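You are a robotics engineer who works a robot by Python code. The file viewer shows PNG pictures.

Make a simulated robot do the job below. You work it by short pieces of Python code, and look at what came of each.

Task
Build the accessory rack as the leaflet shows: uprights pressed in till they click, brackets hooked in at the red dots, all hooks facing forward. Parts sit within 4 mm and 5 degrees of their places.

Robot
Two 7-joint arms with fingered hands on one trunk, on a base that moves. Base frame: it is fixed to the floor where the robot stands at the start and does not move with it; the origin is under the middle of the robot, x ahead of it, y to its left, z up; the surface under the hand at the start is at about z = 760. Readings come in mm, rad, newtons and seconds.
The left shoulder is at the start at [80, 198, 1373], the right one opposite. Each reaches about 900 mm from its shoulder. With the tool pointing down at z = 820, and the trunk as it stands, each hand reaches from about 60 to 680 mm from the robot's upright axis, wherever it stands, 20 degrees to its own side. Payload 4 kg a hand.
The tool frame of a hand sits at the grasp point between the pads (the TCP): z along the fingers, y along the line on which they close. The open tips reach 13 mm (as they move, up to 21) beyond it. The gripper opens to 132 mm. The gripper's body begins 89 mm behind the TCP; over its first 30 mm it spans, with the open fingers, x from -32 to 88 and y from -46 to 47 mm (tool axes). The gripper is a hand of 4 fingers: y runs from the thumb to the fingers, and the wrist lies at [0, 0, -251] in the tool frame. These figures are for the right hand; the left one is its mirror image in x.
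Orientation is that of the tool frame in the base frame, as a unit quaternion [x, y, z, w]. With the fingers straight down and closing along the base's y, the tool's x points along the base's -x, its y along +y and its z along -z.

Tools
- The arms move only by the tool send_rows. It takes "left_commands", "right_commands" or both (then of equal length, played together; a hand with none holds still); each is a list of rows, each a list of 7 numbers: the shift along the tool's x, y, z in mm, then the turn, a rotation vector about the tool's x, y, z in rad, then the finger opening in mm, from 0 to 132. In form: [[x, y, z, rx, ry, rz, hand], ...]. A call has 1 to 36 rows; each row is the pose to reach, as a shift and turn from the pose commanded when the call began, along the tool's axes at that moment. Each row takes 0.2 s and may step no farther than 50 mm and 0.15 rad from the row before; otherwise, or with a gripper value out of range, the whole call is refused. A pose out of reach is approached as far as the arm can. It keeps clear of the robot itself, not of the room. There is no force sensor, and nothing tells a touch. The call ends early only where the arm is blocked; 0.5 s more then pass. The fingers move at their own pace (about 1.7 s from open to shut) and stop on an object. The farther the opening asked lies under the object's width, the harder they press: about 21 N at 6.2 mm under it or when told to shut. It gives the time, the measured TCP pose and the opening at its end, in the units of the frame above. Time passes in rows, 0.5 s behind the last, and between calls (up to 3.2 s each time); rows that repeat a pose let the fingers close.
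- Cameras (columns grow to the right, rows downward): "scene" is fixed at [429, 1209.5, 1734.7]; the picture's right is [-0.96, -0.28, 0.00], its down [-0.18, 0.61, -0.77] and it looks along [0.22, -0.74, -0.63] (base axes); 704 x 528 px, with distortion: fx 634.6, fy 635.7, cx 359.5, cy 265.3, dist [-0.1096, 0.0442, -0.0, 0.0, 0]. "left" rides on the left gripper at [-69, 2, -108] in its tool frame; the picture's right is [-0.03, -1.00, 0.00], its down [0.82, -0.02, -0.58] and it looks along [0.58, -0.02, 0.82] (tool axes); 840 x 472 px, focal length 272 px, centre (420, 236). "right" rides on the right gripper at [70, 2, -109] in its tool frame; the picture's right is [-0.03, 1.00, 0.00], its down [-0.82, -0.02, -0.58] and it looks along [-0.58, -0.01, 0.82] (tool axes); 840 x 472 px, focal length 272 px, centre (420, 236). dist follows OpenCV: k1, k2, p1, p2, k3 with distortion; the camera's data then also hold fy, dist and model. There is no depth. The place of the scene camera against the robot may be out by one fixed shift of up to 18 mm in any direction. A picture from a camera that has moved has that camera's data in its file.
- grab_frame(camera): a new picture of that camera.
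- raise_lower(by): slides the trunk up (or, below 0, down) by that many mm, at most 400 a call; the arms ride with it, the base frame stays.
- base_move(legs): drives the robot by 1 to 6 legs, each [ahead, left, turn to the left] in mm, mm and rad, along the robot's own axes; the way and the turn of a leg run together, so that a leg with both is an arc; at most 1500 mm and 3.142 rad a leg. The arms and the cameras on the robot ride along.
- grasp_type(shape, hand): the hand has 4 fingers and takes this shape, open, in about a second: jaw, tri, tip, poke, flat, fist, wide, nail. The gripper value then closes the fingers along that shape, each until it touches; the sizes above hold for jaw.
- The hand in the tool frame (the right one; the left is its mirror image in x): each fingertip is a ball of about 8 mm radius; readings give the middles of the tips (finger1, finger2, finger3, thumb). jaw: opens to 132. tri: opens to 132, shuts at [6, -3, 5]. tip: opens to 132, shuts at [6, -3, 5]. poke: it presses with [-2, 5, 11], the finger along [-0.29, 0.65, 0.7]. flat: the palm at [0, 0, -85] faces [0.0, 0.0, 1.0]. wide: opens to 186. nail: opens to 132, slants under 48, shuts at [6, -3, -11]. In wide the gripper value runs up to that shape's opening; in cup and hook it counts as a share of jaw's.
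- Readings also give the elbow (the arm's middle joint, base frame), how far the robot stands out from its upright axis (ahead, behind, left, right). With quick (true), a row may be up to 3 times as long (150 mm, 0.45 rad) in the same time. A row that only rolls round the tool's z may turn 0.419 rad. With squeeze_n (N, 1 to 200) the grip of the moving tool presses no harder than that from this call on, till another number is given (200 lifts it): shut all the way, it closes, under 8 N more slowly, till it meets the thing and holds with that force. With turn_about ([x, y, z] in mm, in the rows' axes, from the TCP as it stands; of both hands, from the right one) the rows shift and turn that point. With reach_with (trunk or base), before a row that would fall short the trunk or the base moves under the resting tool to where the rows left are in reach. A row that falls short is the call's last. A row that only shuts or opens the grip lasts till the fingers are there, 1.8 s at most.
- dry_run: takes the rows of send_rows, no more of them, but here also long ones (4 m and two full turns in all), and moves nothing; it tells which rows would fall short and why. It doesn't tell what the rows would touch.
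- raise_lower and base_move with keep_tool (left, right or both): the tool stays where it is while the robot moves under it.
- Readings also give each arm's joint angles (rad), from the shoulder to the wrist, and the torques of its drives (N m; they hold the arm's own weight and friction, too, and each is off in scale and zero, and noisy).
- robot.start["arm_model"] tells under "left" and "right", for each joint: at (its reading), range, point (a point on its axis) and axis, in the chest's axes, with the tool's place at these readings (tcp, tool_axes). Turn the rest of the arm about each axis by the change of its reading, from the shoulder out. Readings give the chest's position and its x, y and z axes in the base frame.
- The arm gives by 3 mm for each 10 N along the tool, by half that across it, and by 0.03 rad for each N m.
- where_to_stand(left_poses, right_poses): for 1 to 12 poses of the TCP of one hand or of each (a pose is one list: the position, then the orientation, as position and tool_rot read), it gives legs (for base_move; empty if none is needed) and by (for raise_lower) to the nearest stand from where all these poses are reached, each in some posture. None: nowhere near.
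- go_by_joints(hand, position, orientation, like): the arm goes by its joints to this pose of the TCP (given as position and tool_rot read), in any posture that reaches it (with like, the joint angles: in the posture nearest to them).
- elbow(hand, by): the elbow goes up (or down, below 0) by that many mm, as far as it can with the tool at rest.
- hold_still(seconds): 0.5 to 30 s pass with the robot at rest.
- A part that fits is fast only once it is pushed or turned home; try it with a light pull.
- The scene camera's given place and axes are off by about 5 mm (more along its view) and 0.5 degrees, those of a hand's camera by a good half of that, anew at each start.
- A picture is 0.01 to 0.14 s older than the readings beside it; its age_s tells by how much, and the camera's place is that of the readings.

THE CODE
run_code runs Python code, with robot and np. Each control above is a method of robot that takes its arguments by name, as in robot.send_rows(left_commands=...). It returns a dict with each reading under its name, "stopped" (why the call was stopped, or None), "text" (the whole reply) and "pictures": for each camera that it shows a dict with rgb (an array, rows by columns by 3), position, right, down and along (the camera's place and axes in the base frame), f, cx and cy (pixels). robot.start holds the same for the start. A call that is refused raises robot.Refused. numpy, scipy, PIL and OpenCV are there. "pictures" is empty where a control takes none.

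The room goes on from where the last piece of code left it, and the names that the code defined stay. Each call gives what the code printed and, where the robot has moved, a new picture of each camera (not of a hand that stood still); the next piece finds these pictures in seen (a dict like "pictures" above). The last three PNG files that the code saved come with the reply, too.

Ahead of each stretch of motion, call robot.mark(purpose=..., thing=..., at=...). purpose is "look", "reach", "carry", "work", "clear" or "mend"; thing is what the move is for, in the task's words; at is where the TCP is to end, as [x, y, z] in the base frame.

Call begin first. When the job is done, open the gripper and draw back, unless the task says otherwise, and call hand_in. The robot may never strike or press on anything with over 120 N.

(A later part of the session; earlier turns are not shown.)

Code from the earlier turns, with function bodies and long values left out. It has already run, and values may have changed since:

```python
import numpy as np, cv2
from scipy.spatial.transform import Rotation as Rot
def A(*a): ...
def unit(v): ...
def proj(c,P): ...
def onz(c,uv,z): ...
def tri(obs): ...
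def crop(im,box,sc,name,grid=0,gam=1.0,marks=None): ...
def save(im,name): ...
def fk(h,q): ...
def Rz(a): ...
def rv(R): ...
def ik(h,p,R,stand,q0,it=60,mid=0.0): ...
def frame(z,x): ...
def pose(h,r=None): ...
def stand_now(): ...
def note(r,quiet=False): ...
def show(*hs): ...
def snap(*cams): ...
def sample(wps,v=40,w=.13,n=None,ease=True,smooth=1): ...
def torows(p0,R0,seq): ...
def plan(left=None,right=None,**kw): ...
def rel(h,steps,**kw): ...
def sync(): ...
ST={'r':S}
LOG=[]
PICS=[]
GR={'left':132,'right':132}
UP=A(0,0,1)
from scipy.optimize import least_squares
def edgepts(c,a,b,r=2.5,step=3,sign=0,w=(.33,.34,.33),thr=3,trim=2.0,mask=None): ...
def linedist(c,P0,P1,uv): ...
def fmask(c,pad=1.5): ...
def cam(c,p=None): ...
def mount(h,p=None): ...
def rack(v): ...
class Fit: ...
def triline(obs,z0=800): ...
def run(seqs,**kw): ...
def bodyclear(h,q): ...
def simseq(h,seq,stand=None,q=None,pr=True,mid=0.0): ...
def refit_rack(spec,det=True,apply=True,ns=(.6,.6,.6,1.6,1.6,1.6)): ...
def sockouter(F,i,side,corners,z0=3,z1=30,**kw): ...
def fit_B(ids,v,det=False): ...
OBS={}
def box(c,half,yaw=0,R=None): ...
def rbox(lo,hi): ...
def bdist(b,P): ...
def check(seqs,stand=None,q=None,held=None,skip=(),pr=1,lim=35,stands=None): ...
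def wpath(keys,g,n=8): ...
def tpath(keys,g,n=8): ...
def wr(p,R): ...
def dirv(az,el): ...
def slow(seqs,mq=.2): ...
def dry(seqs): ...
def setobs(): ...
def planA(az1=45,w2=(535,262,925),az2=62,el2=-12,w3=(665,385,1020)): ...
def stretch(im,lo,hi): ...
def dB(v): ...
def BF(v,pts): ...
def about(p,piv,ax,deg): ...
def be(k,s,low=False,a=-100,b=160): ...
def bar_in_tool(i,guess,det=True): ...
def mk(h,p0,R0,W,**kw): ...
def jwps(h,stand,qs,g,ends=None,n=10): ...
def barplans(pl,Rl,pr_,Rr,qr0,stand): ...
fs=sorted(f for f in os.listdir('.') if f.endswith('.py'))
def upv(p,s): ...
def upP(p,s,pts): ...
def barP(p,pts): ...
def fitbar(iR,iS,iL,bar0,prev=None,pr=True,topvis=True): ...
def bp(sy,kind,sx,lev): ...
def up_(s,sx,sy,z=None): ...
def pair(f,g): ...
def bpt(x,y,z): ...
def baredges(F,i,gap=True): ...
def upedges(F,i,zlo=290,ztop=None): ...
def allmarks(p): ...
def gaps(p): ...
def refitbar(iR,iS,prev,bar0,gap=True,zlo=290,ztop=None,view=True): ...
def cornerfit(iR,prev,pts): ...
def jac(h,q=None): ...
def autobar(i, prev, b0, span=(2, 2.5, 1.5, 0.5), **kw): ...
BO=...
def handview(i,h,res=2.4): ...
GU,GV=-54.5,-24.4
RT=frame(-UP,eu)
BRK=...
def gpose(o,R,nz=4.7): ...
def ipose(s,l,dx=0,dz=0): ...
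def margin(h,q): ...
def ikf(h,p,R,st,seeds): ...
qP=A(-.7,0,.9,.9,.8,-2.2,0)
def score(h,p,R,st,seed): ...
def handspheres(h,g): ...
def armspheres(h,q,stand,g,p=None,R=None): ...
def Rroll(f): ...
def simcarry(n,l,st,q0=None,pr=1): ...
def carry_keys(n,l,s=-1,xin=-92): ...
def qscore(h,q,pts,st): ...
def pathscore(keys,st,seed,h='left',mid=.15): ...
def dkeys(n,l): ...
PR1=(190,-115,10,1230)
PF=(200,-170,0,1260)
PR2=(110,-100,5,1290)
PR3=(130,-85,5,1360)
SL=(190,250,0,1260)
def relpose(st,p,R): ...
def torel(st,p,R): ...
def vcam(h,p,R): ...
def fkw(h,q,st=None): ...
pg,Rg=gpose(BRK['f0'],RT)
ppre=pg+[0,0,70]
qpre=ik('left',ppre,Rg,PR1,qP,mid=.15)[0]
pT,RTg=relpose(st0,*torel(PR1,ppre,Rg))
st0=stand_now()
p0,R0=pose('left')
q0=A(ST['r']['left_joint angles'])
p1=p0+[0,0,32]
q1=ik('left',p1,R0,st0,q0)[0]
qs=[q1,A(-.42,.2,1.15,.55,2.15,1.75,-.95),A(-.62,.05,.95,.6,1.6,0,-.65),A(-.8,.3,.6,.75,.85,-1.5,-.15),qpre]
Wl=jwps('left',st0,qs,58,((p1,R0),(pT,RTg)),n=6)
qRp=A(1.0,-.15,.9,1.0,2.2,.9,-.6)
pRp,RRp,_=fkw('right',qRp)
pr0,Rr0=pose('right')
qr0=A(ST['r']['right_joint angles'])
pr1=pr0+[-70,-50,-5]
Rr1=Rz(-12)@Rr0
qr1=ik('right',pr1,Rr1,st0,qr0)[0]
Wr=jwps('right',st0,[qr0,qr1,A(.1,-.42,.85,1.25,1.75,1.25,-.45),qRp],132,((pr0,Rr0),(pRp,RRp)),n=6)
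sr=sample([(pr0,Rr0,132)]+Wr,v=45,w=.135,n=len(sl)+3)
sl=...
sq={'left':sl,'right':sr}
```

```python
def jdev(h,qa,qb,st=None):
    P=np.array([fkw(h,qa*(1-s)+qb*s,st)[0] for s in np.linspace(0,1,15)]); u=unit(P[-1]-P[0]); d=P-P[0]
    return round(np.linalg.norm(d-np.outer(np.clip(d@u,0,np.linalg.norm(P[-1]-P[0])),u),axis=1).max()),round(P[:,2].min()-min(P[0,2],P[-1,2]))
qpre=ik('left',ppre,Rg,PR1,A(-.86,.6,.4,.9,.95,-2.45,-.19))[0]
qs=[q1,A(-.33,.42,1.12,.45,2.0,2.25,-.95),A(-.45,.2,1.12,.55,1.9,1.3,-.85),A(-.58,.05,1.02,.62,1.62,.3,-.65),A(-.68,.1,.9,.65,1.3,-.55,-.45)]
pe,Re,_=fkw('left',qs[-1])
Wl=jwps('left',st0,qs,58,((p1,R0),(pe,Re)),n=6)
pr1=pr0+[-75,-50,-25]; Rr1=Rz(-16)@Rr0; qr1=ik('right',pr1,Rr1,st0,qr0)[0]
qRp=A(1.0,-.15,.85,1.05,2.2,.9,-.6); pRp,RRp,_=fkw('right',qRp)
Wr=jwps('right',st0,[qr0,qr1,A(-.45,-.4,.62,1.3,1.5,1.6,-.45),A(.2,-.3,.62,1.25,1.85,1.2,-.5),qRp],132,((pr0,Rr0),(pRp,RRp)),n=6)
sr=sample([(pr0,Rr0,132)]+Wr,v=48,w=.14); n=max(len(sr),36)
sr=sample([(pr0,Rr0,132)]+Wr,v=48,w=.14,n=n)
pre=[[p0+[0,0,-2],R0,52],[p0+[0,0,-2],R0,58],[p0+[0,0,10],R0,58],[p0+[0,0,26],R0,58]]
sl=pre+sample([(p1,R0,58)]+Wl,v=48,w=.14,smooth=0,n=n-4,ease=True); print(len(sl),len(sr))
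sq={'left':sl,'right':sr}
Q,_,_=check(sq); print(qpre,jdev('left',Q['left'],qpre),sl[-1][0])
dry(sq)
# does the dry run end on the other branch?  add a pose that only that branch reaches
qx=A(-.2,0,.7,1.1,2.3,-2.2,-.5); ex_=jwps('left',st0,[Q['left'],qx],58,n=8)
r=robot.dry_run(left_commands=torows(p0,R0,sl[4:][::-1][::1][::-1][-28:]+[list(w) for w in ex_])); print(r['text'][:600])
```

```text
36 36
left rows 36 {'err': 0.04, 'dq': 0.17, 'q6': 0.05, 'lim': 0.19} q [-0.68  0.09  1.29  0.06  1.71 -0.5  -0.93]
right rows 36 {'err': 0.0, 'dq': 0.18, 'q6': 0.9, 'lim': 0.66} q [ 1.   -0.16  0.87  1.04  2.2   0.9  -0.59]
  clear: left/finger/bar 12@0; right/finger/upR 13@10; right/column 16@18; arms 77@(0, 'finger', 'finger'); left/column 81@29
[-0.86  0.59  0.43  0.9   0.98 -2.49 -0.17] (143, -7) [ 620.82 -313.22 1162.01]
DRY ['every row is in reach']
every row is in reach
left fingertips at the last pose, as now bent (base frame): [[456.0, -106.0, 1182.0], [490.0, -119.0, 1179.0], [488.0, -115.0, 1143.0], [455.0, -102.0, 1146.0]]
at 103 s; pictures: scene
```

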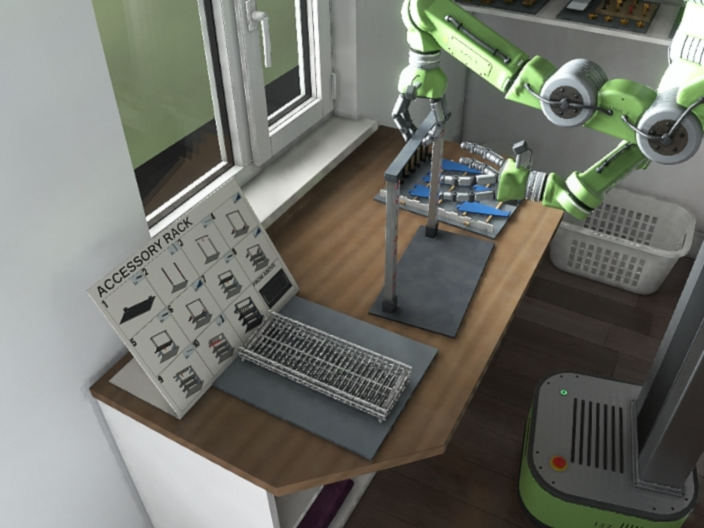

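```python
Wr=jwps('right',st0,[qr0,qr1,A(-.45,-.38,.62,1.27,1.5,1.6,-.45),A(.2,-.22,.6,1.17,1.85,1.15,-.5),qRp],45,((pr0,Rr0),(pRp,RRp)),n=6)
sr=sample([(pr0,Rr0,45)]+Wr,v=48,w=.14,n=36)
pre=[[p0+[0,0,1],R0,52],[p0+[0,0,2],R0,58],[p0+[0,0,12],R0,58],[p0+[0,0,28],R0,58]]
sl=pre+[[p+[0,0,2],R,g] for p,R,g in sample([(p1,R0,58)]+Wl,v=48,w=.14,smooth=0,n=32,ease=True)]
sq={'left':sl,'right':sr}; print(len(sl),len(sr))
Q,info,W=check(sq)
if W[('right','column')][0]>18 and len(sr)==36 and dry(sq):
    robot.mark(purpose='clear',thing='top bar',at=[float(v) for v in sl[-1][0]])
    run(sq); show()
    cs=snap('scene','left','right')
```

```text
36 36
left rows 36 {'err': 0.05, 'dq': 0.18, 'q6': 0.05, 'lim': 0.19} q [-0.68  0.09  1.29  0.06  1.7  -0.5  -0.92]
right rows 36 {'err': 0.01, 'dq': 0.18, 'q6': 0.89, 'lim': 0.66} q [ 1.   -0.16  0.87  1.03  2.2   0.89 -0.59]
  clear: left/finger/bar 12@0; right/column 25@17; arms 61@(0, 'finger', 'finger'); left/column 81@29
DRY ['every row is in reach']
left err [ 2.68 -1.28 -9.21] rot deg [0.1  0.59 0.05] w 57.6
right err [-1.63  1.53  0.61] rot deg [-0.09 -0.22 -0.19] w 45.2
left p [ 623.5 -314.5 1154.8] x [0.7196, 0.4266, -0.5479] z [0.439, -0.8908, -0.117] w 57.6 q [-0.68  0.06  1.17  0.29  1.53 -0.51 -0.72] elb [275.3, 101.4, 1235.5]
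right p [ 372.3 -760.  1078. ] x [-0.4105, -0.3792, 0.8293] z [0.0528, -0.9178, -0.3936] w 45.2 q [ 1.   -0.19  0.91  1.03  2.19  0.9  -0.59] elb [191.4, -272.6, 1161.7]
t 110.9 stand [  54.5   13.7    0.1 1425.4]
pic 119 scene
pic 120 left
pic 121 right
at 111 s; pictures: scene, right, left
```

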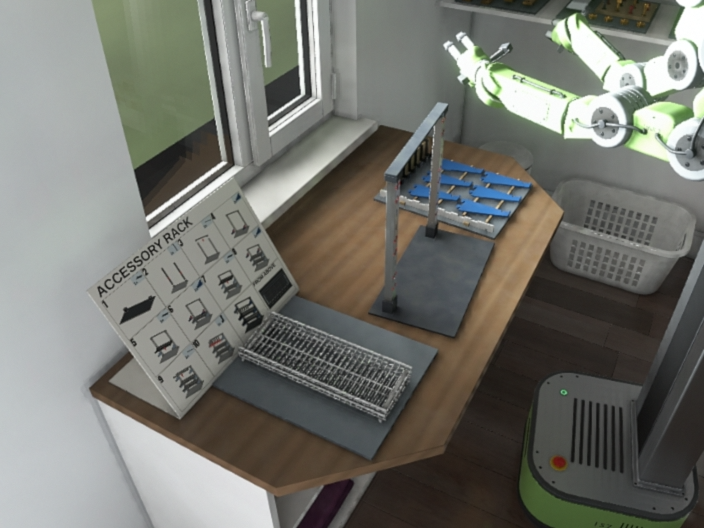

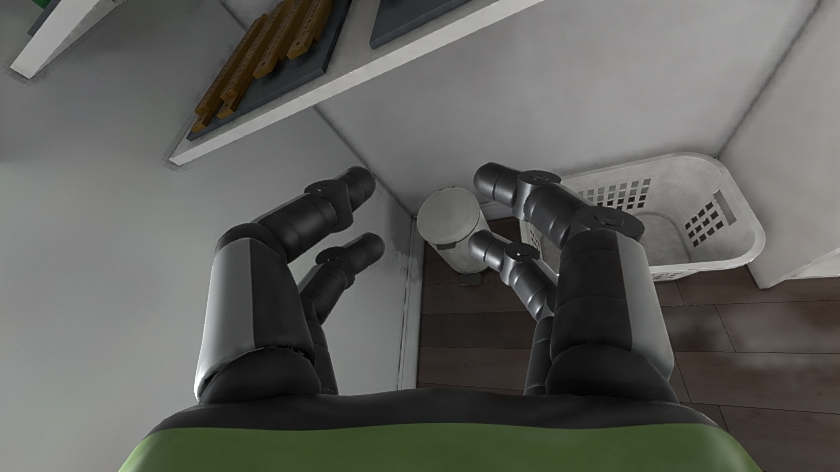

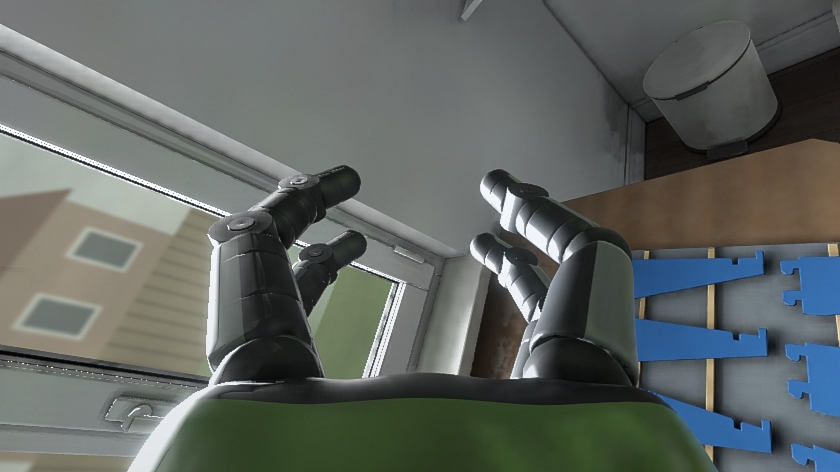

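```python
print(tri([(cam(121),(169,157)),(cam(119),(440.5,4)),(cam(120),(461,17))]))
P=tri([(cam(121),(169,157)),(cam(119),(440.5,4))]); print(P)
zs=P[0][2]; print(onz(cam(121),(530,0),zs),onz(cam(119),(620,38),zs))
for st in(PR1,PF,PR2,PR3,SL): print(st,fkw('right',A(ST['r']['right_joint angles']),st)[0])
print(jdev('left',A(ST['r']['left_joint angles']),qpre))
crop(PICS[119],(370,90,470,200),7,'a.png')
```

```text
(array([  816.27, -1098.28,  1049.69]), [[0.8, 1.6], [-0.2, -1.6], [1.4, 0.1]])
(array([  814.93, -1098.13,  1048.2 ]), [[2.3, 1.9], [0.1, -1.1]])
[ 258.77 -961.58 1048.2 ] [ 196.27 -915.28 1048.2 ]
(190, -115, 10, 1230) [ 635.81 -823.58  884.07]
(200, -170, 0, 1260) [ 515.99 -945.23  914.07]
(110, -100, 5, 1290) [ 492.35 -844.74  944.07]
(130, -85, 5, 1360) [ 512.35 -829.74 1014.07]
(190, 250, 0, 1260) [ 505.99 -525.23  914.07]
(129, -9)
at 111 s; pictures: a.png
```

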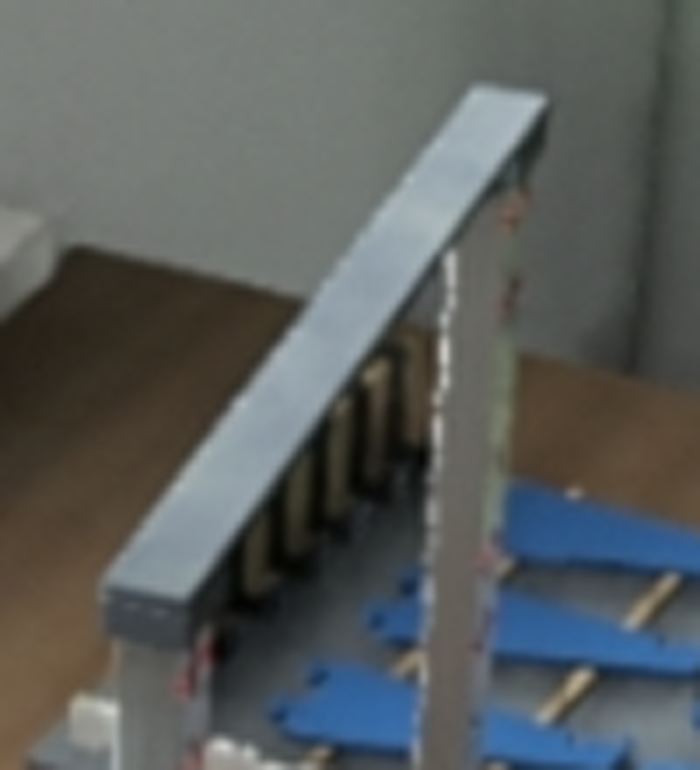

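```python
def quat(R): return [float(v) for v in Rot.from_matrix(R).as_quat()]
def fl(p): return [float(v) for v in p]
def leg_to(x,y,hd):
    s=stand_now(); th=np.radians(hd-s[2]); d=(Rz(s[2]).T@A(x-s[0],y-s[1],0)); k=1 if abs(th)<1e-4 else (th/2)/np.sin(th/2)
    d=Rz(-np.degrees(th)/2)@d*k; return [float(d[0]),float(d[1]),float(th)]
def between(a,b,n=8): return [tuple(A(a)*(1-s)+A(b)*s) for s in np.linspace(0,1,n)]
def drive(st):
    r=note(robot.base_move(legs=[leg_to(*st[:3])])); sync(); return r
def lift(z):
    r=note(robot.raise_lower(by=float(z-stand_now()[3]))); sync(); return r
OBS['wallshelf']=box((500,-1130,1060),(400,105,40),-13.8)
st0=stand_now(); qR=A(ST['r']['right_joint angles'])
sts=between(st0,PR1[:3]+(st0[3],))+between(PR1[:3]+(st0[3],),PR1,5)
Q,info,W=check({},q={'left':qpre,'right':qR},stands=sts,lim=80)
pT,RTg=relpose(st0,*torel(PR1,ppre,Rg))
if min(v[0] for v in W.values())>25:
    robot.mark(purpose='reach',thing='bracket',at=fl(ppre))
    note(robot.go_by_joints(hand='left',position=fl(pT),orientation=quat(RTg),like=fl(qpre))); sync(); show('left')
    drive(PR1); show('left')
    cs=snap('left')
```

```text
clear: left/forearm/bar 51@11; left/forearm/upR 55@11; left/finger/rail 59@12; left/finger/tray 62@12; left/finger/bar 78@4; left/finger/hooks 79@12; arms 113@(0, 'elbow', 'upper')
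Traceback (most recent call last):
  File "code115", line 19, in <module>
    note(robot.go_by_joints(hand='left',position=fl(pT),orientation=quat(RTg),like=fl(qpre))); sync(); show('left')
                                                                                               ~~~~^^
TypeError: 'numpy.ndarray' object is not callable
at 114 s; pictures: scene, left
```

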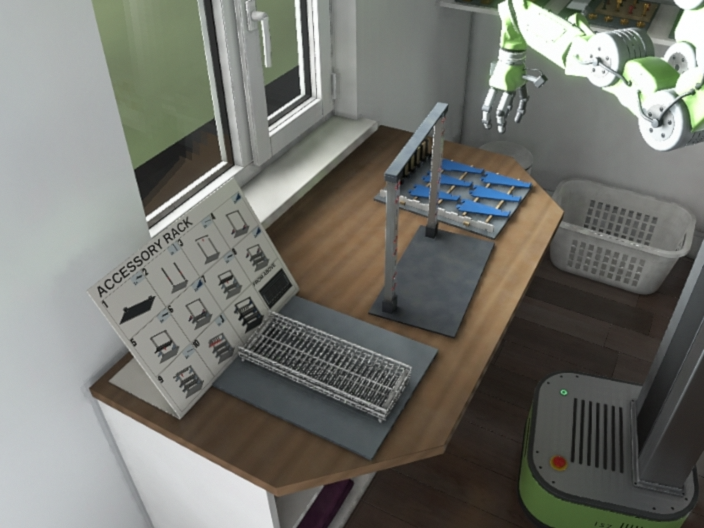

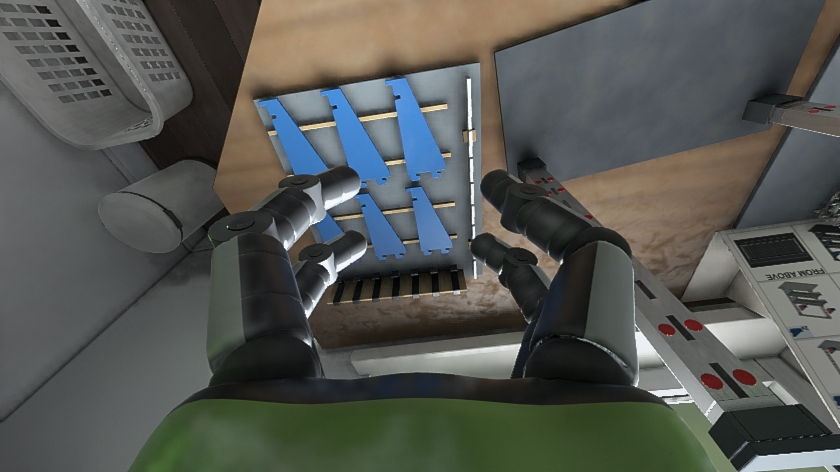

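```python
import ast
bad=[]
for f in fs:
    src=open(f).read()
    for nd in ast.parse(src).body:
        if isinstance(nd,ast.FunctionDef) and not callable(globals().get(nd.name)): bad.append((f,nd.name))
print(bad,type(sync),type(show),type(pose))
```

```text
[('lib3.py', 'qR')] <class 'function'> <class 'function'> <class 'function'>
at 114 s; pictures: none, as the robot has not moved
```

```python
def qR(q): return Rot.from_quat(q).as_matrix()
sync(); show()
drive(PR1); show('left')
cs=snap('left')
```

```text
left p [ 495.2 -205.7 1049.8] x [0.9109, -0.4127, -0.0035] z [-0.0043, -0.0011, -1.0] w 57.6 q [-0.86  0.5   1.12  0.02  0.67 -2.01 -0.48] elb [293.6, 26.9, 1316.7]
right p [ 372.3 -760.1 1077.8] x [-0.4089, -0.3789, 0.8302] z [0.0552, -0.9183, -0.392] w 45.2 q [ 1.   -0.19  0.92  1.03  2.2   0.91 -0.6 ] elb [185.6, -271.8, 1151.6]
t 113.7 stand [  54.2   12.7    0.1 1421.5]
left p [ 664.4 -255.  1048.4] x [0.9682, -0.25, -0.006] z [-0.006, 0.0008, -1.0] w 57.6 q [-0.86  0.49  1.12  0.02  0.67 -2.01 -0.47] elb [422.5, -56.5, 1317.4]
t 115.9 stand [ 191.9 -114.6   10.  1421.3]
pic 122 left
at 116 s; pictures: scene, right, left
```

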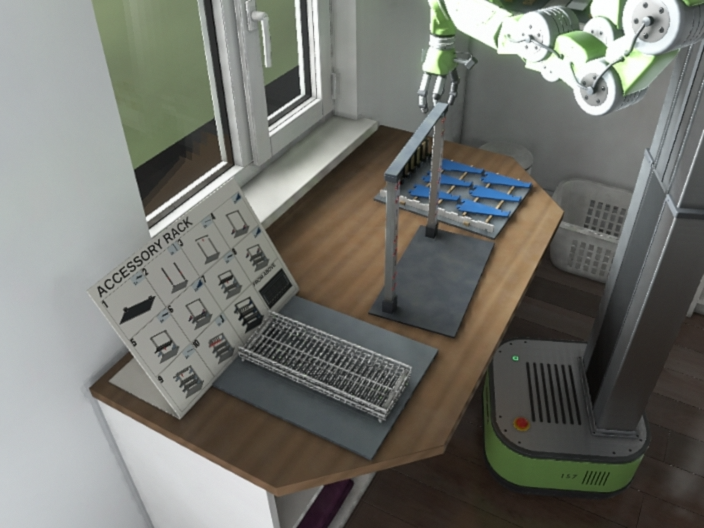

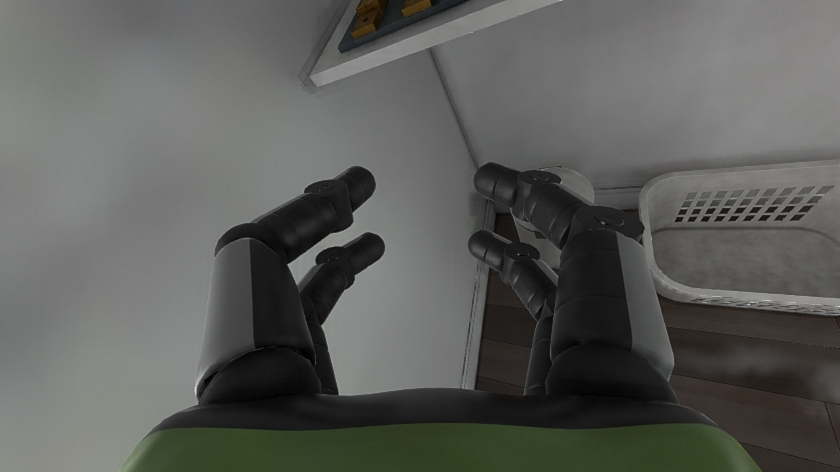

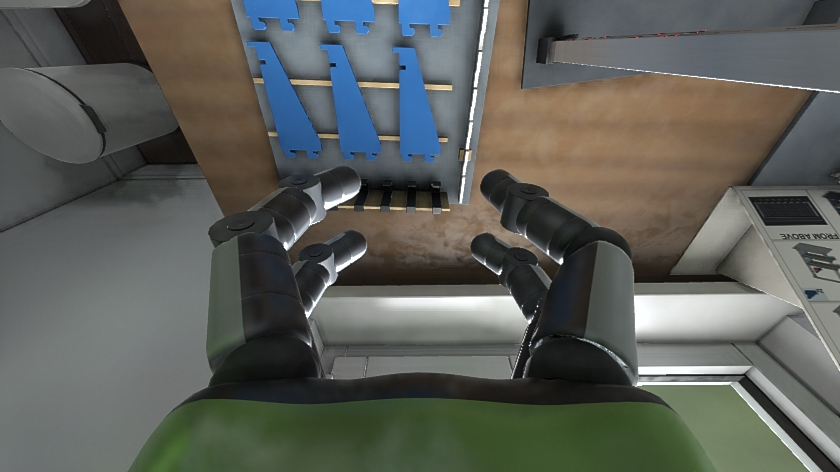

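```python
qRpark=A(ST['r']['right_joint angles']); s_=stand_now()
for z in(1230,1260):
  for q0 in(A(ST['r']['left_joint angles']),qpre):
    simcarry('f0',0,s_[:3]+(z,),q0=q0)
```

```text
f0 0 (191.9, -114.6, np.float64(9.973793977567334), 1230) q0 [-0.86  0.49  0.92  0.1   0.57 -1.82 -0.57]
left rows 20 {'err': 0.04, 'dq': 0.36, 'q6': 1.87, 'lim': 0.42} q [ 0.05 -0.3   1.15  0.35  2.37 -2.42 -1.03]
  clear: left/held/upR -11@19; left/held/sockR 10@19; left/column 10@16; left/wrist/upL 14@19; left/finger/plate 20@19; left/wrist/sockL 24@19; arms 113@(0, 'elbow', 'upper')
f0 0 (191.9, -114.6, np.float64(9.973793977567334), 1230) q0 [-0.86  0.62  0.22  0.94  0.79 -2.22 -0.35]
left rows 20 {'err': 0.04, 'dq': 0.17, 'q6': 2.31, 'lim': 0.2} q [ 0.05 -0.09  0.41  1.13  2.49 -2.47 -0.74]
  clear: left/held/upR -11@19; left/held/sockR 10@19; left/wrist/upL 14@19; left/finger/plate 20@19; left/wrist/sockL 24@19; left/column 32@13; arms 116@(0, 'elbow', 'upper')
f0 0 (191.9, -114.6, np.float64(9.973793977567334), 1260) q0 [-0.86  0.51  0.81  0.12  0.54 -1.74 -0.6 ]
left rows 20 {'err': 0.07, 'dq': 0.31, 'q6': 1.8, 'lim': 0.45} q [ 0.05 -0.21  1.06  0.25  2.32 -2.4  -1.15]
  clear: left/held/upR -11@19; left/held/sockR 10@19; left/column 12@16; left/wrist/upL 14@19; left/finger/plate 20@19; left/wrist/sockL 24@19; arms 111@(0, 'elbow', 'upper')
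f0 0 (191.9, -114.6, np.float64(9.973793977567334), 1260) q0 [-0.86  0.66  0.12  0.93  0.72 -2.1  -0.42]
left rows 20 {'err': 0.05, 'dq': 0.16, 'q6': 2.19, 'lim': 0.31} q [ 0.05  0.02  0.24  1.12  2.45 -2.46 -0.83]
  clear: left/held/upR -11@19; left/held/sockR 10@19; left/wrist/upL 14@19; left/finger/plate 20@19; left/wrist/sockL 24@19; left/column 40@12; arms 118@(0, 'elbow', 'upper')
at 116 s; pictures: none, as the robot has not moved
```

```python
lift(1235); show('left')
e=ST['r']['left_elbow'][2]-stand_now()[3]; tgt=fkw('left',qpre)[2][3][2]-stand_now()[3]; print(e,tgt)
note(robot.elbow(hand='left',by=float(tgt-e-5))); sync(); show('left')
cs=snap('left')
```

```text
left p [ 661.8 -254.   864.3] x [0.9682, -0.25, -0.0037] z [-0.0042, -0.0015, -1.0] w 57.6 q [-0.86  0.5   1.11  0.03  0.67 -2.   -0.48] elb [423.7, -56.6, 1131.2]
t 118.7 stand [ 189.5 -112.7   10.  1236.9]
-105.70000000000005 -196.64793167802873
left p [ 662.1 -254.2  864. ] x [0.9682, -0.25, -0.0037] z [-0.0042, -0.0015, -1.0] w 57.6 q [-0.86  0.48  1.06  0.16  0.72 -2.09 -0.43] elb [422.5, -58.4, 1114.8]
t 120.0 stand [ 189.8 -112.2   10.  1231.8]
pic 123 left
at 120 s; pictures: scene, right, left
```

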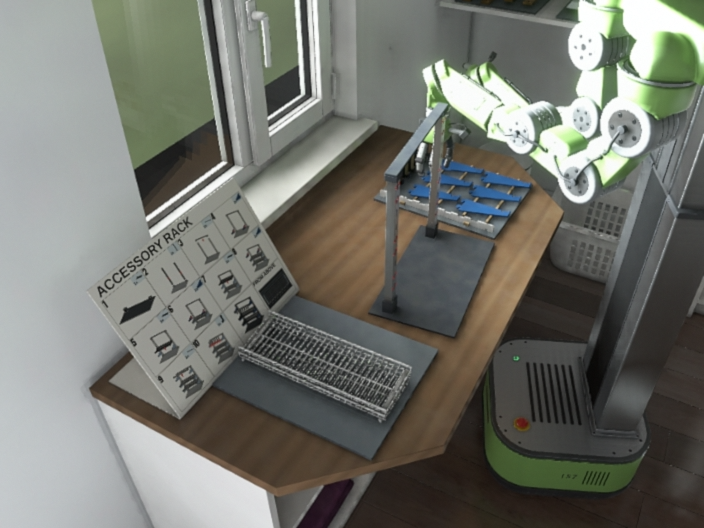

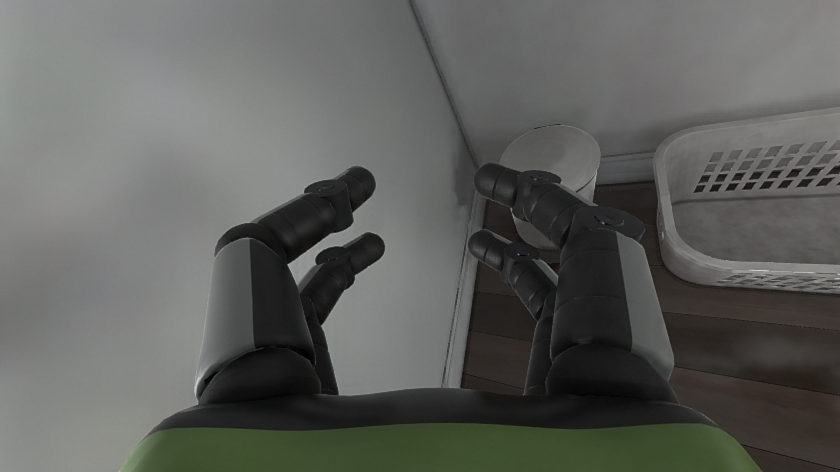

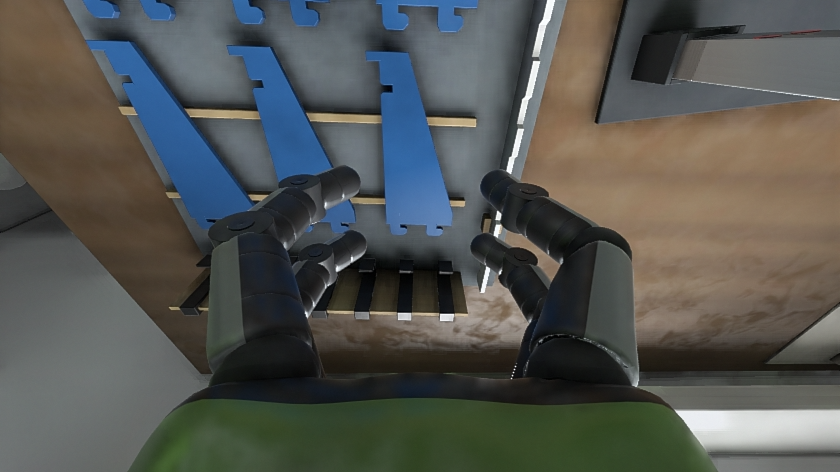

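```python
print(LOG[-1]['text'][:900]); print('....'); print(LOG[-4]['text'][:500])
```

```text
time_s: 120.0
left_position: [662.1, -254.2, 864.0]
left_tool_rot: [0.992, -0.126, -0.002, 0.001]
left_gripper_width: 57.6
left_shape: jaw
left_fingertips: [[-18.3, 37.6, 4.8], [18.0, 36.8, 4.2], [19.0, -36.4, 5.8], [-18.1, -37.0, 4.7]]
left_joint angles: [-0.857, 0.478, 1.058, 0.161, 0.717, -2.093, -0.428]
left_joint torques: [-0.44, 17.21, 11.18, 6.02, 0.14, 0.01, 0.02]
left_elbow: [422.5, -58.4, 1114.8]
right_position: [636.5, -821.9, 889.7]
right_tool_rot: [-0.523, 0.651, -0.496, -0.238]
right_gripper_width: 45.2
right_shape: jaw
right_fingertips: [[17.6, 30.0, 5.0], [-18.3, 29.6, 4.6], [-17.9, -30.0, 5.3], [18.0, -31.5, 4.9]]
right_joint angles: [0.995, -0.204, 0.96, 0.998, 2.19, 0.906, -0.59]
right_joint torques: [-0.48, 11.34, 10.54, 7.25, -0.51, -0.83, -0.07]
right_elbow: [375.3, -372.9, 973.0]
trunk travel left (down, up): [-645.0, 195.0]
robot x, y, heading: [184.6, -109.4, 0.1
....
time_s: 113.7
left_position: [495.2, -205.7, 1049.8]
left_tool_rot: [0.977, -0.211, -0.002, 0.001]
left_gripper_width: 57.6
left_shape: jaw
left_fingertips: [[-18.3, 37.6, 4.8], [18.0, 36.8, 4.2], [19.0, -36.4, 5.8], [-18.1, -37.0, 4.7]]
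left_joint angles: [-0.857, 0.496, 1.121, 0.023, 0.67, -2.007, -0.476]
left_joint torques: [-0.3, 17.61, 11.08, 5.66, 0.04, 0.0, 0.04]
left_elbow: [293.6, 26.9, 1316.7]
right_position: [372.3, -760.1, 1077.8]
right_tool_rot: [-0.466, 0.692, -0.475, -0.28]
right_
at 120 s; pictures: none, as the robot has not moved
```

```python
BLU=(-1,0,1)
def bkP(v,pts,n=0.):
    """v: (x,y,z,rx,ry,rz): root top corner of the face toward the hand, and turn (deg) from a reference frame R0"""
    pts=np.atleast_2d(np.array(pts,float)); P=np.c_[pts[:,:2],np.full(len(pts),n)]
    return P@(Rot.from_rotvec(np.radians(v[3:6])).as_matrix()).T+v[:3]
BE=[((-2,0),(-100,0)),((-110,0),(-119,0)),((-125,7),(-125,-17)),((-124,-18.35),(-13,-56.65)),((0,-20),(0,-34)),((11,-5.5),(11,-15)),((11,-37.5),(11,-47)),((-1,-57),(-11,-57)),((0,-52),(0,-56.5)),((-120.5,8),(-124.5,8))]
def bfit(i,v0,sig=(4,4,4,3,3,3),sc=None,view=True,pr=True,r0=5,edges=BE,box=None,name='a.png',mask=None,th=3.0):
    """bracket in the tool frame of picture i"""
    c=PICS[i]; h=c['name']; M=mount(h); m=fmask(c,pad=.5) if mask is None else mask; v=A(v0).copy(); v0=A(v0); cp=A(M['position'])
    def side(v,a,b):
        # the silhouette is made by the far face's edge where the side wall shows
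        R=Rot.from_rotvec(np.radians(v[3:6])).as_matrix(); P=bkP(v,[a,b]); t=unit(P[1]-P[0]); n=np.cross(t,R[:,2]); 
        if n@(P.mean(0)-bkP(v,[(-50,-22)])[0])<0: n=-n
        return n,n@(cp-P.mean(0))>0
    for rr in(r0,2.5,1.6):
        O=[]
        for a,b in edges:
            n,vis=side(v,a,b); P=bkP(v,[a,b]); uv=proj(M,P); t=unit(uv[1]-uv[0]); nn=A(-t[1],t[0]); sg=-np.sign((proj(M,P[0]+n)-uv[0])@nn)
            e=edgepts(c,uv[0],uv[1],r=rr,sign=sg,w=BLU,thr=4,trim=.3,step=2,mask=m)
            if len(e): O.append((a,b,e,vis))
        f=lambda x:np.r_[np.concatenate([linedist(M,*bkP(x,[a,b]),e)/(.3*max(1,np.sqrt(len(e)/8)))/(2 if vis else 1) for a,b,e,vis in O]),(x-v0)/A(sig)]
        s=least_squares(f,v,loss='cauchy',f_scale=1.5); v=s.x
    sd=np.sqrt(np.diag(np.linalg.inv(s.jac.T@s.jac)))
    if pr: print('bracket in tool',v,'+-',sd,'edges',[(len(e),int(vis),round(float(np.median(linedist(M,*bkP(v,[a,b]),e))),2)) for a,b,e,vis in O])
    if view:
        uv=proj(M,bkP(v,np.r_[BO,BO[:1]])); bx=box or (uv[:,0].min()-30,uv[:,1].min()-15,uv[:,0].max()+30,uv[:,1].max()+15); k=sc or min(6,1300/(bx[3]-max(bx[1],0)))
        im=crop(c,bx,k,None,marks=[uv],gam=.8); 
        for a,b,e,vis in O:
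            for q in (e-[max(int(bx[0]),0),max(int(bx[1]),0)]+.5)*k-.5: cv2.circle(im,(int(round(q[0])),int(round(q[1]))),2,(255,0,255),-1)
        save(np.hstack([crop(c,bx,k,None,gam=.8),im]),name)
    return v
def toolv(h,o,R,r=None):
    p,T=pose(h,r); return np.r_[T.T@(o-p),np.degrees(rv(T.T@R))]
def worldv(h,v,r=None):
    p,T=pose(h,r); return p+T@v[:3],T@Rot.from_rotvec(np.radians(v[3:6])).as_matrix()
v0=toolv('left',BRK['f0'],RT); print(v0)
v=bfit(123,v0,sig=(5,5,5,.3,.3,3)); o,R=worldv('left',v); print(o,BRK['f0'],np.degrees(rv(R@RT.T)))
v=bfit(123,v,sig=(5,5,5,3,3,3),r0=2); o,R=worldv('left',v); print(o,BRK['f0'],np.degrees(rv(R@RT.T)))
```

```text
[55.74 26.07 84.76  0.14  0.21  0.12]
bracket in tool [56.59 27.87 85.97  0.21  0.25  0.48] +- [0.11 0.1  0.23 0.26 0.28 0.07] edges [(40, 0, -0.11), (9, 0, 0.0), (20, 1, 0.11), (40, 1, -0.16), (8, 0, -0.04), (5, 0, 0.06), (5, 0, 0.16), (5, 0, 0.06), (3, 0, 0.03), (4, 0, 0.1)]
[ 709.56 -295.47  777.89] [ 709.2 -293.5  779.1] [ 0.06 -0.05 -0.35]
bracket in tool [56.6  27.87 86.07  0.42  0.49  0.43] +- [0.11 0.1  0.3  0.46 0.67 0.12] edges [(40, 0, -0.11), (8, 0, -0.01), (20, 1, 0.12), (40, 1, -0.21), (8, 0, -0.02), (5, 0, 0.08), (5, 0, 0.13), (5, 0, 0.05), (3, 0, 0.02), (4, 0, 0.07)]
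[ 709.57 -295.47  777.79] [ 709.2 -293.5  779.1] [ 0.19 -0.34 -0.31]
at 120 s; pictures: a.png
```

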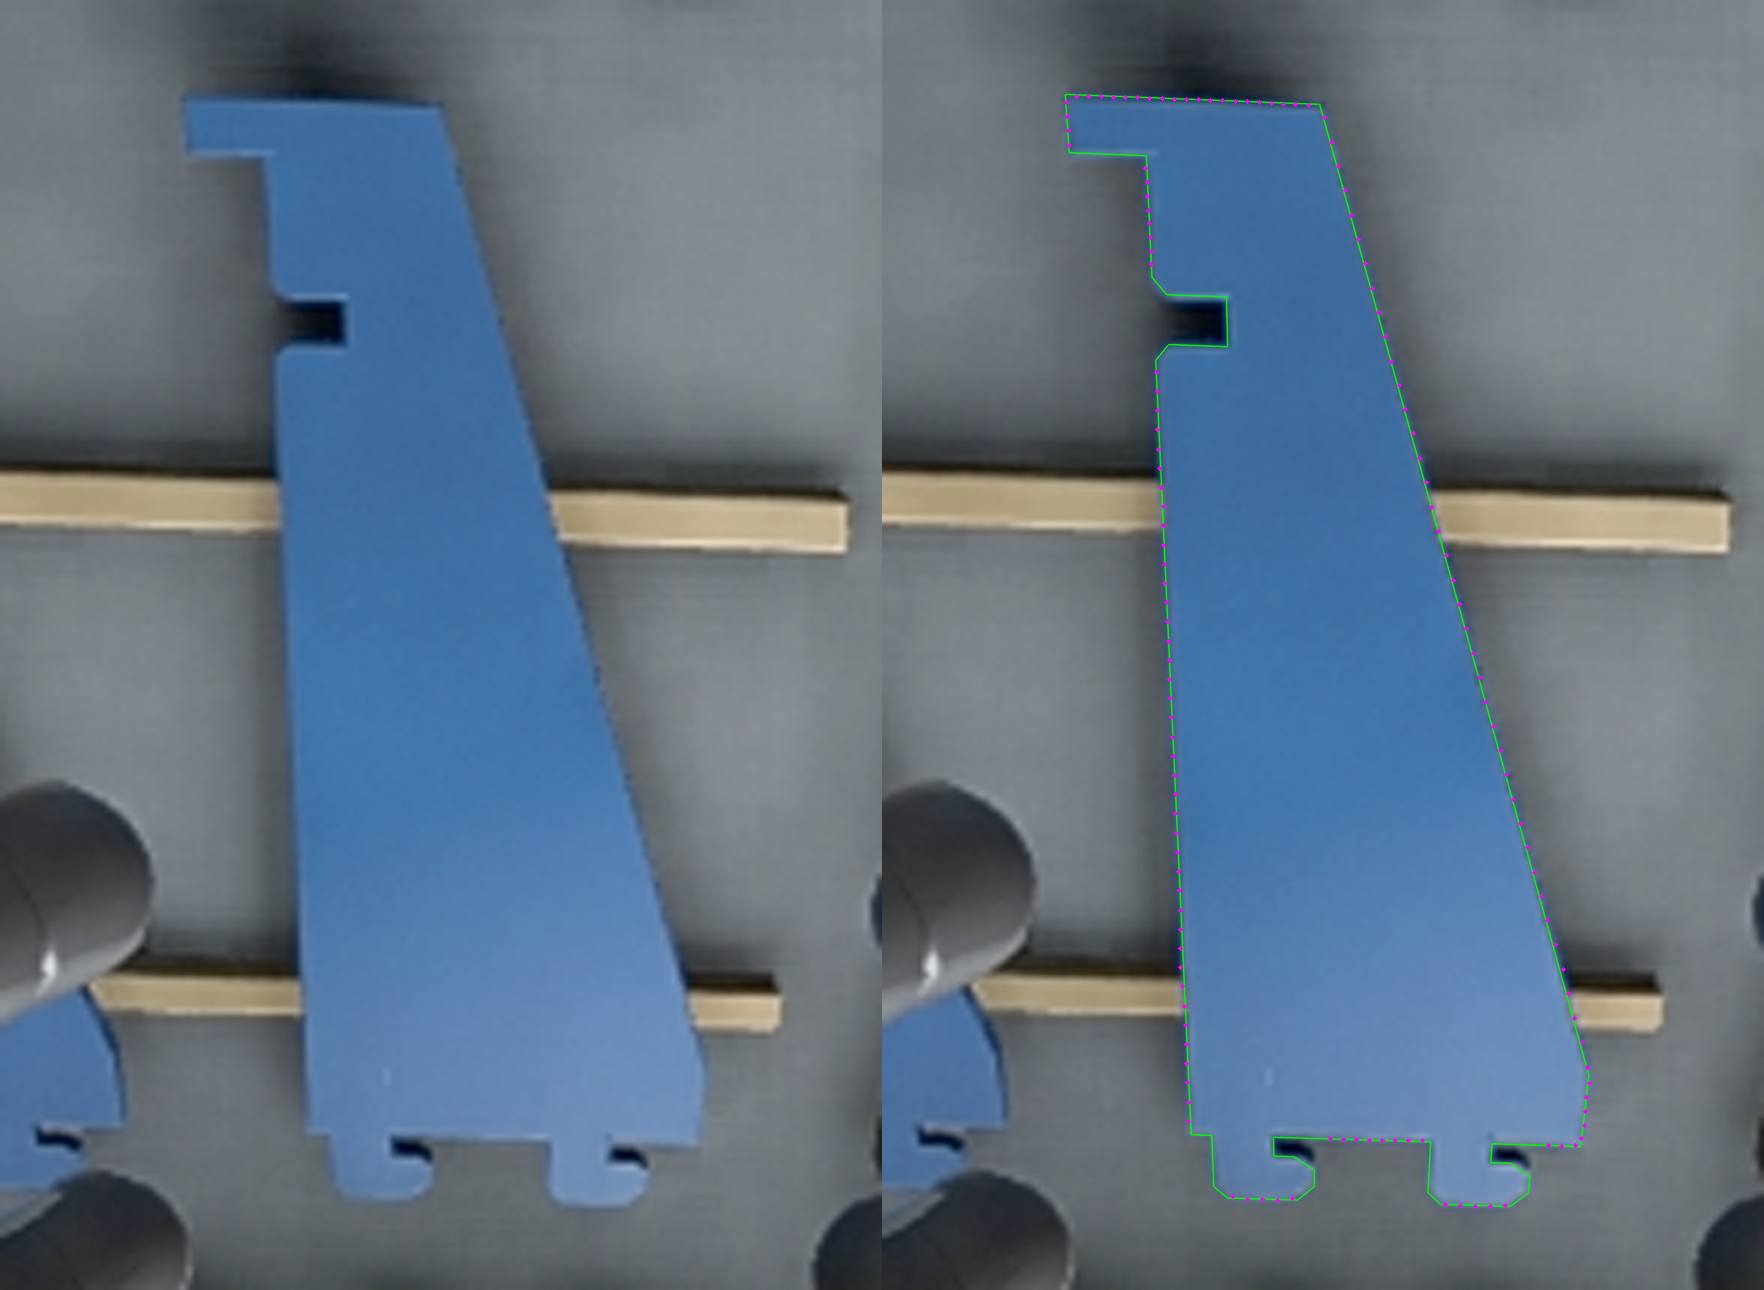

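```python
VG=A(-GU,-GV,4.4,0,0,0)
def goto_rel(h,p,R,g=None,v=30,w=.1,**kw):
    """to a pose given against the measured pose (so the arm's standing error is kept out)"""
    g=GR[h] if g is None else g
    return run(plan(**{h:[(p,R,g)]},v=v,w=w),**kw)
v=bfit(123,v0,sig=(5,5,5,.3,.3,3),view=False); o,R=worldv('left',v)
yaw=np.degrees(np.arctan2(R[1,0],R[0,0])); Rg=frame(-UP,dirv(yaw,0)); o[2]=778.3
pg=o-Rg@VG[:3]; print(pg,yaw)
robot.mark(purpose='reach',thing='bracket',at=fl(pg))
goto_rel('left',pg+[0,0,12],Rg)
c=snap('left'); v=bfit(c['id'],toolv('left',o,Rg),sig=(5,5,5,.4,.4,3)); print(worldv('left',v)[0]); show('left')
```

```text
bracket in tool [56.59 27.87 85.97  0.21  0.25  0.48] +- [0.11 0.1  0.23 0.26 0.28 0.07] edges [(40, 0, -0.11), (9, 0, 0.0), (20, 1, 0.11), (40, 1, -0.16), (8, 0, -0.04), (5, 0, 0.06), (5, 0, 0.16), (5, 0, 0.06), (3, 0, 0.03), (4, 0, 0.1)]
[ 663.21 -257.83  782.7 ] -14.952566251372987
left err [ 2.09  1.13 -1.9 ] rot deg [-0.11  0.01 -0.22] w 57.6
pic 124 left
bracket in tool [55.07 24.41 15.86  0.15  0.04 -0.1 ] +- [0.07 0.08 0.13 0.19 0.24 0.07] edges [(40, 0, -0.26), (13, 0, -0.02), (31, 1, 0.14), (40, 1, -0.22), (11, 0, 0.02), (7, 0, -0.04), (7, 0, 0.02), (6, 0, 0.2), (4, 0, -0.11), (6, 0, 0.12)]
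[ 712.05 -294.71  777.  ]
left p [ 665.3 -256.7  792.8] x [0.9651, -0.2618, 0.0003] z [-0.0003, -0.002, -1.0] w 57.6 q [-0.86  0.49  0.83  0.27  0.63 -1.94 -0.52] elb [425.5, -60.5, 1073.3]
t 122.2 stand [ 188.9 -113.2   10.  1230.9]
at 122 s; pictures: scene, left, a.png
```

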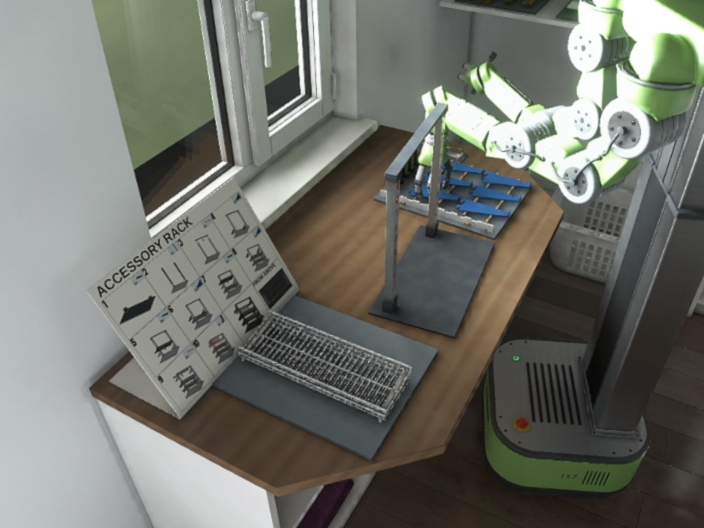

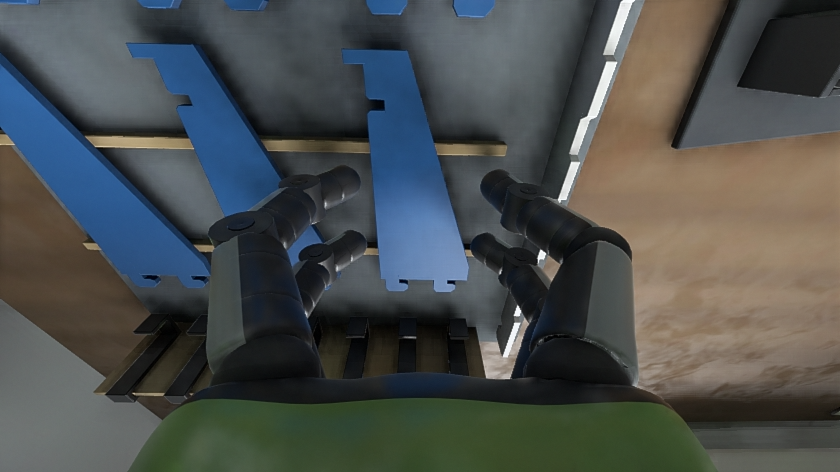

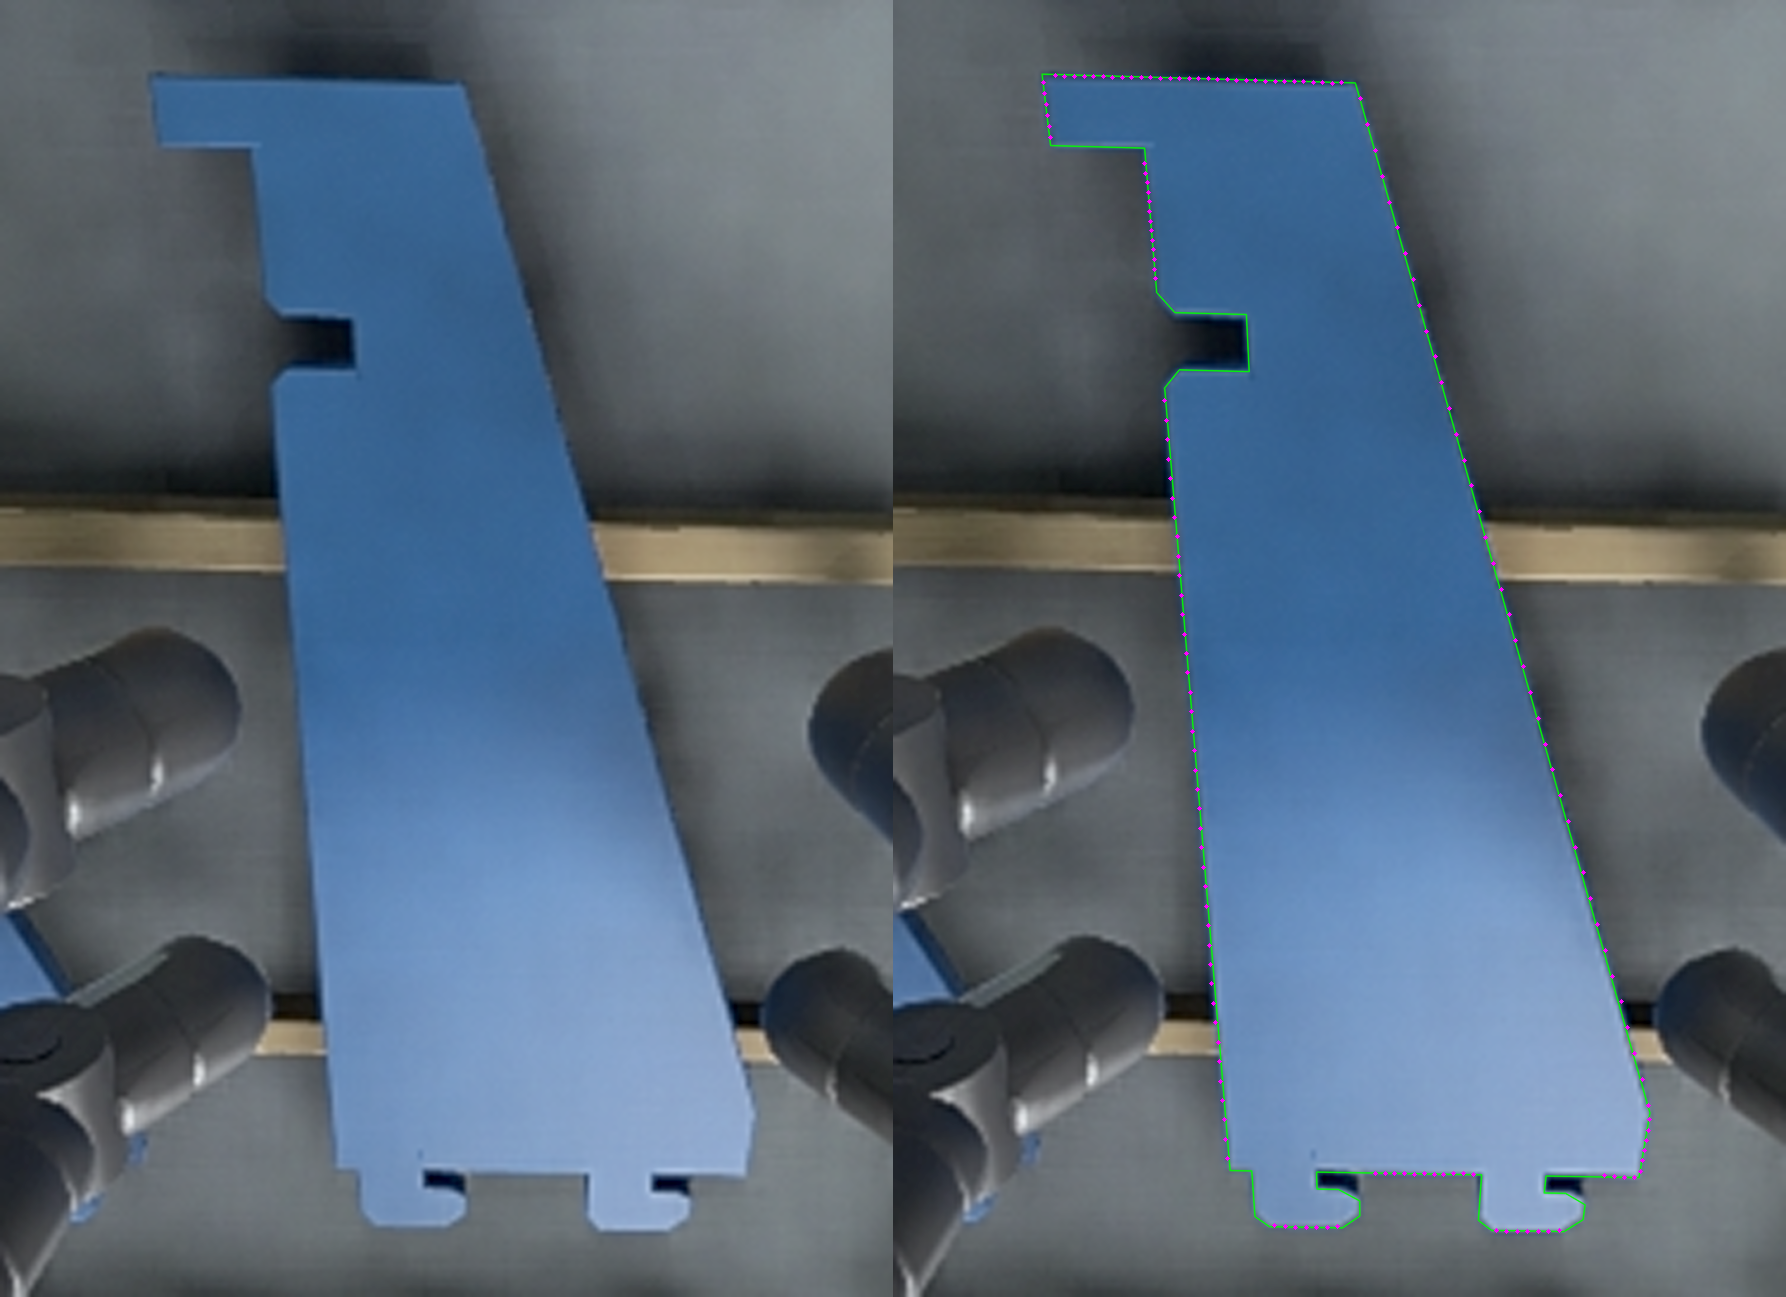

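```python
def tostep(h,v,vg):
    """shift and turn (base axes) that bring the thing from v to vg in the tool frame"""
    p,T=pose(h); o,R=worldv(h,v); T2=R@Rot.from_rotvec(np.radians(vg[3:6])).as_matrix().T
    return o-T2@vg[:3]-p,np.degrees(rv(T2@T.T))
d,w=tostep('left',v,VG); w=A(0,0,w[2]); print(d,w)
rel('left',[(d*A(1,1,.6),w,58),(d,w,58)])
c=snap('left'); v=bfit(c['id'],VG,sig=(5,5,5,.4,.4,3),r0=3); print(ST['r']['left_fingertips'])
```

```text
[  0.47  -0.27 -11.44] [0.  0.  0.1]
left p [ 665.6 -258.6  782.3] err [ 1.92 -0.5  -0.96] rot deg [-0.11  0.01 -0.32] w 57.6
pic 125 left
bracket in tool [53.36 23.97  5.09  0.04  0.16 -0.16] +- [0.03 0.07 0.11 0.18 0.21 0.06] edges [(40, 0, -0.26), (14, 0, -0.02), (34, 0, 0.04), (40, 1, -0.31), (11, 0, -0.07), (8, 0, -0.01), (7, 0, 0.1), (6, 0, 0.18), (4, 0, -0.07), (7, 0, 0.11)]
[[-18.3, 37.6, 4.8], [18.0, 36.8, 4.2], [19.0, -36.4, 5.8], [-18.1, -37.0, 4.7]]
at 123 s; pictures: scene, left, a.png
```

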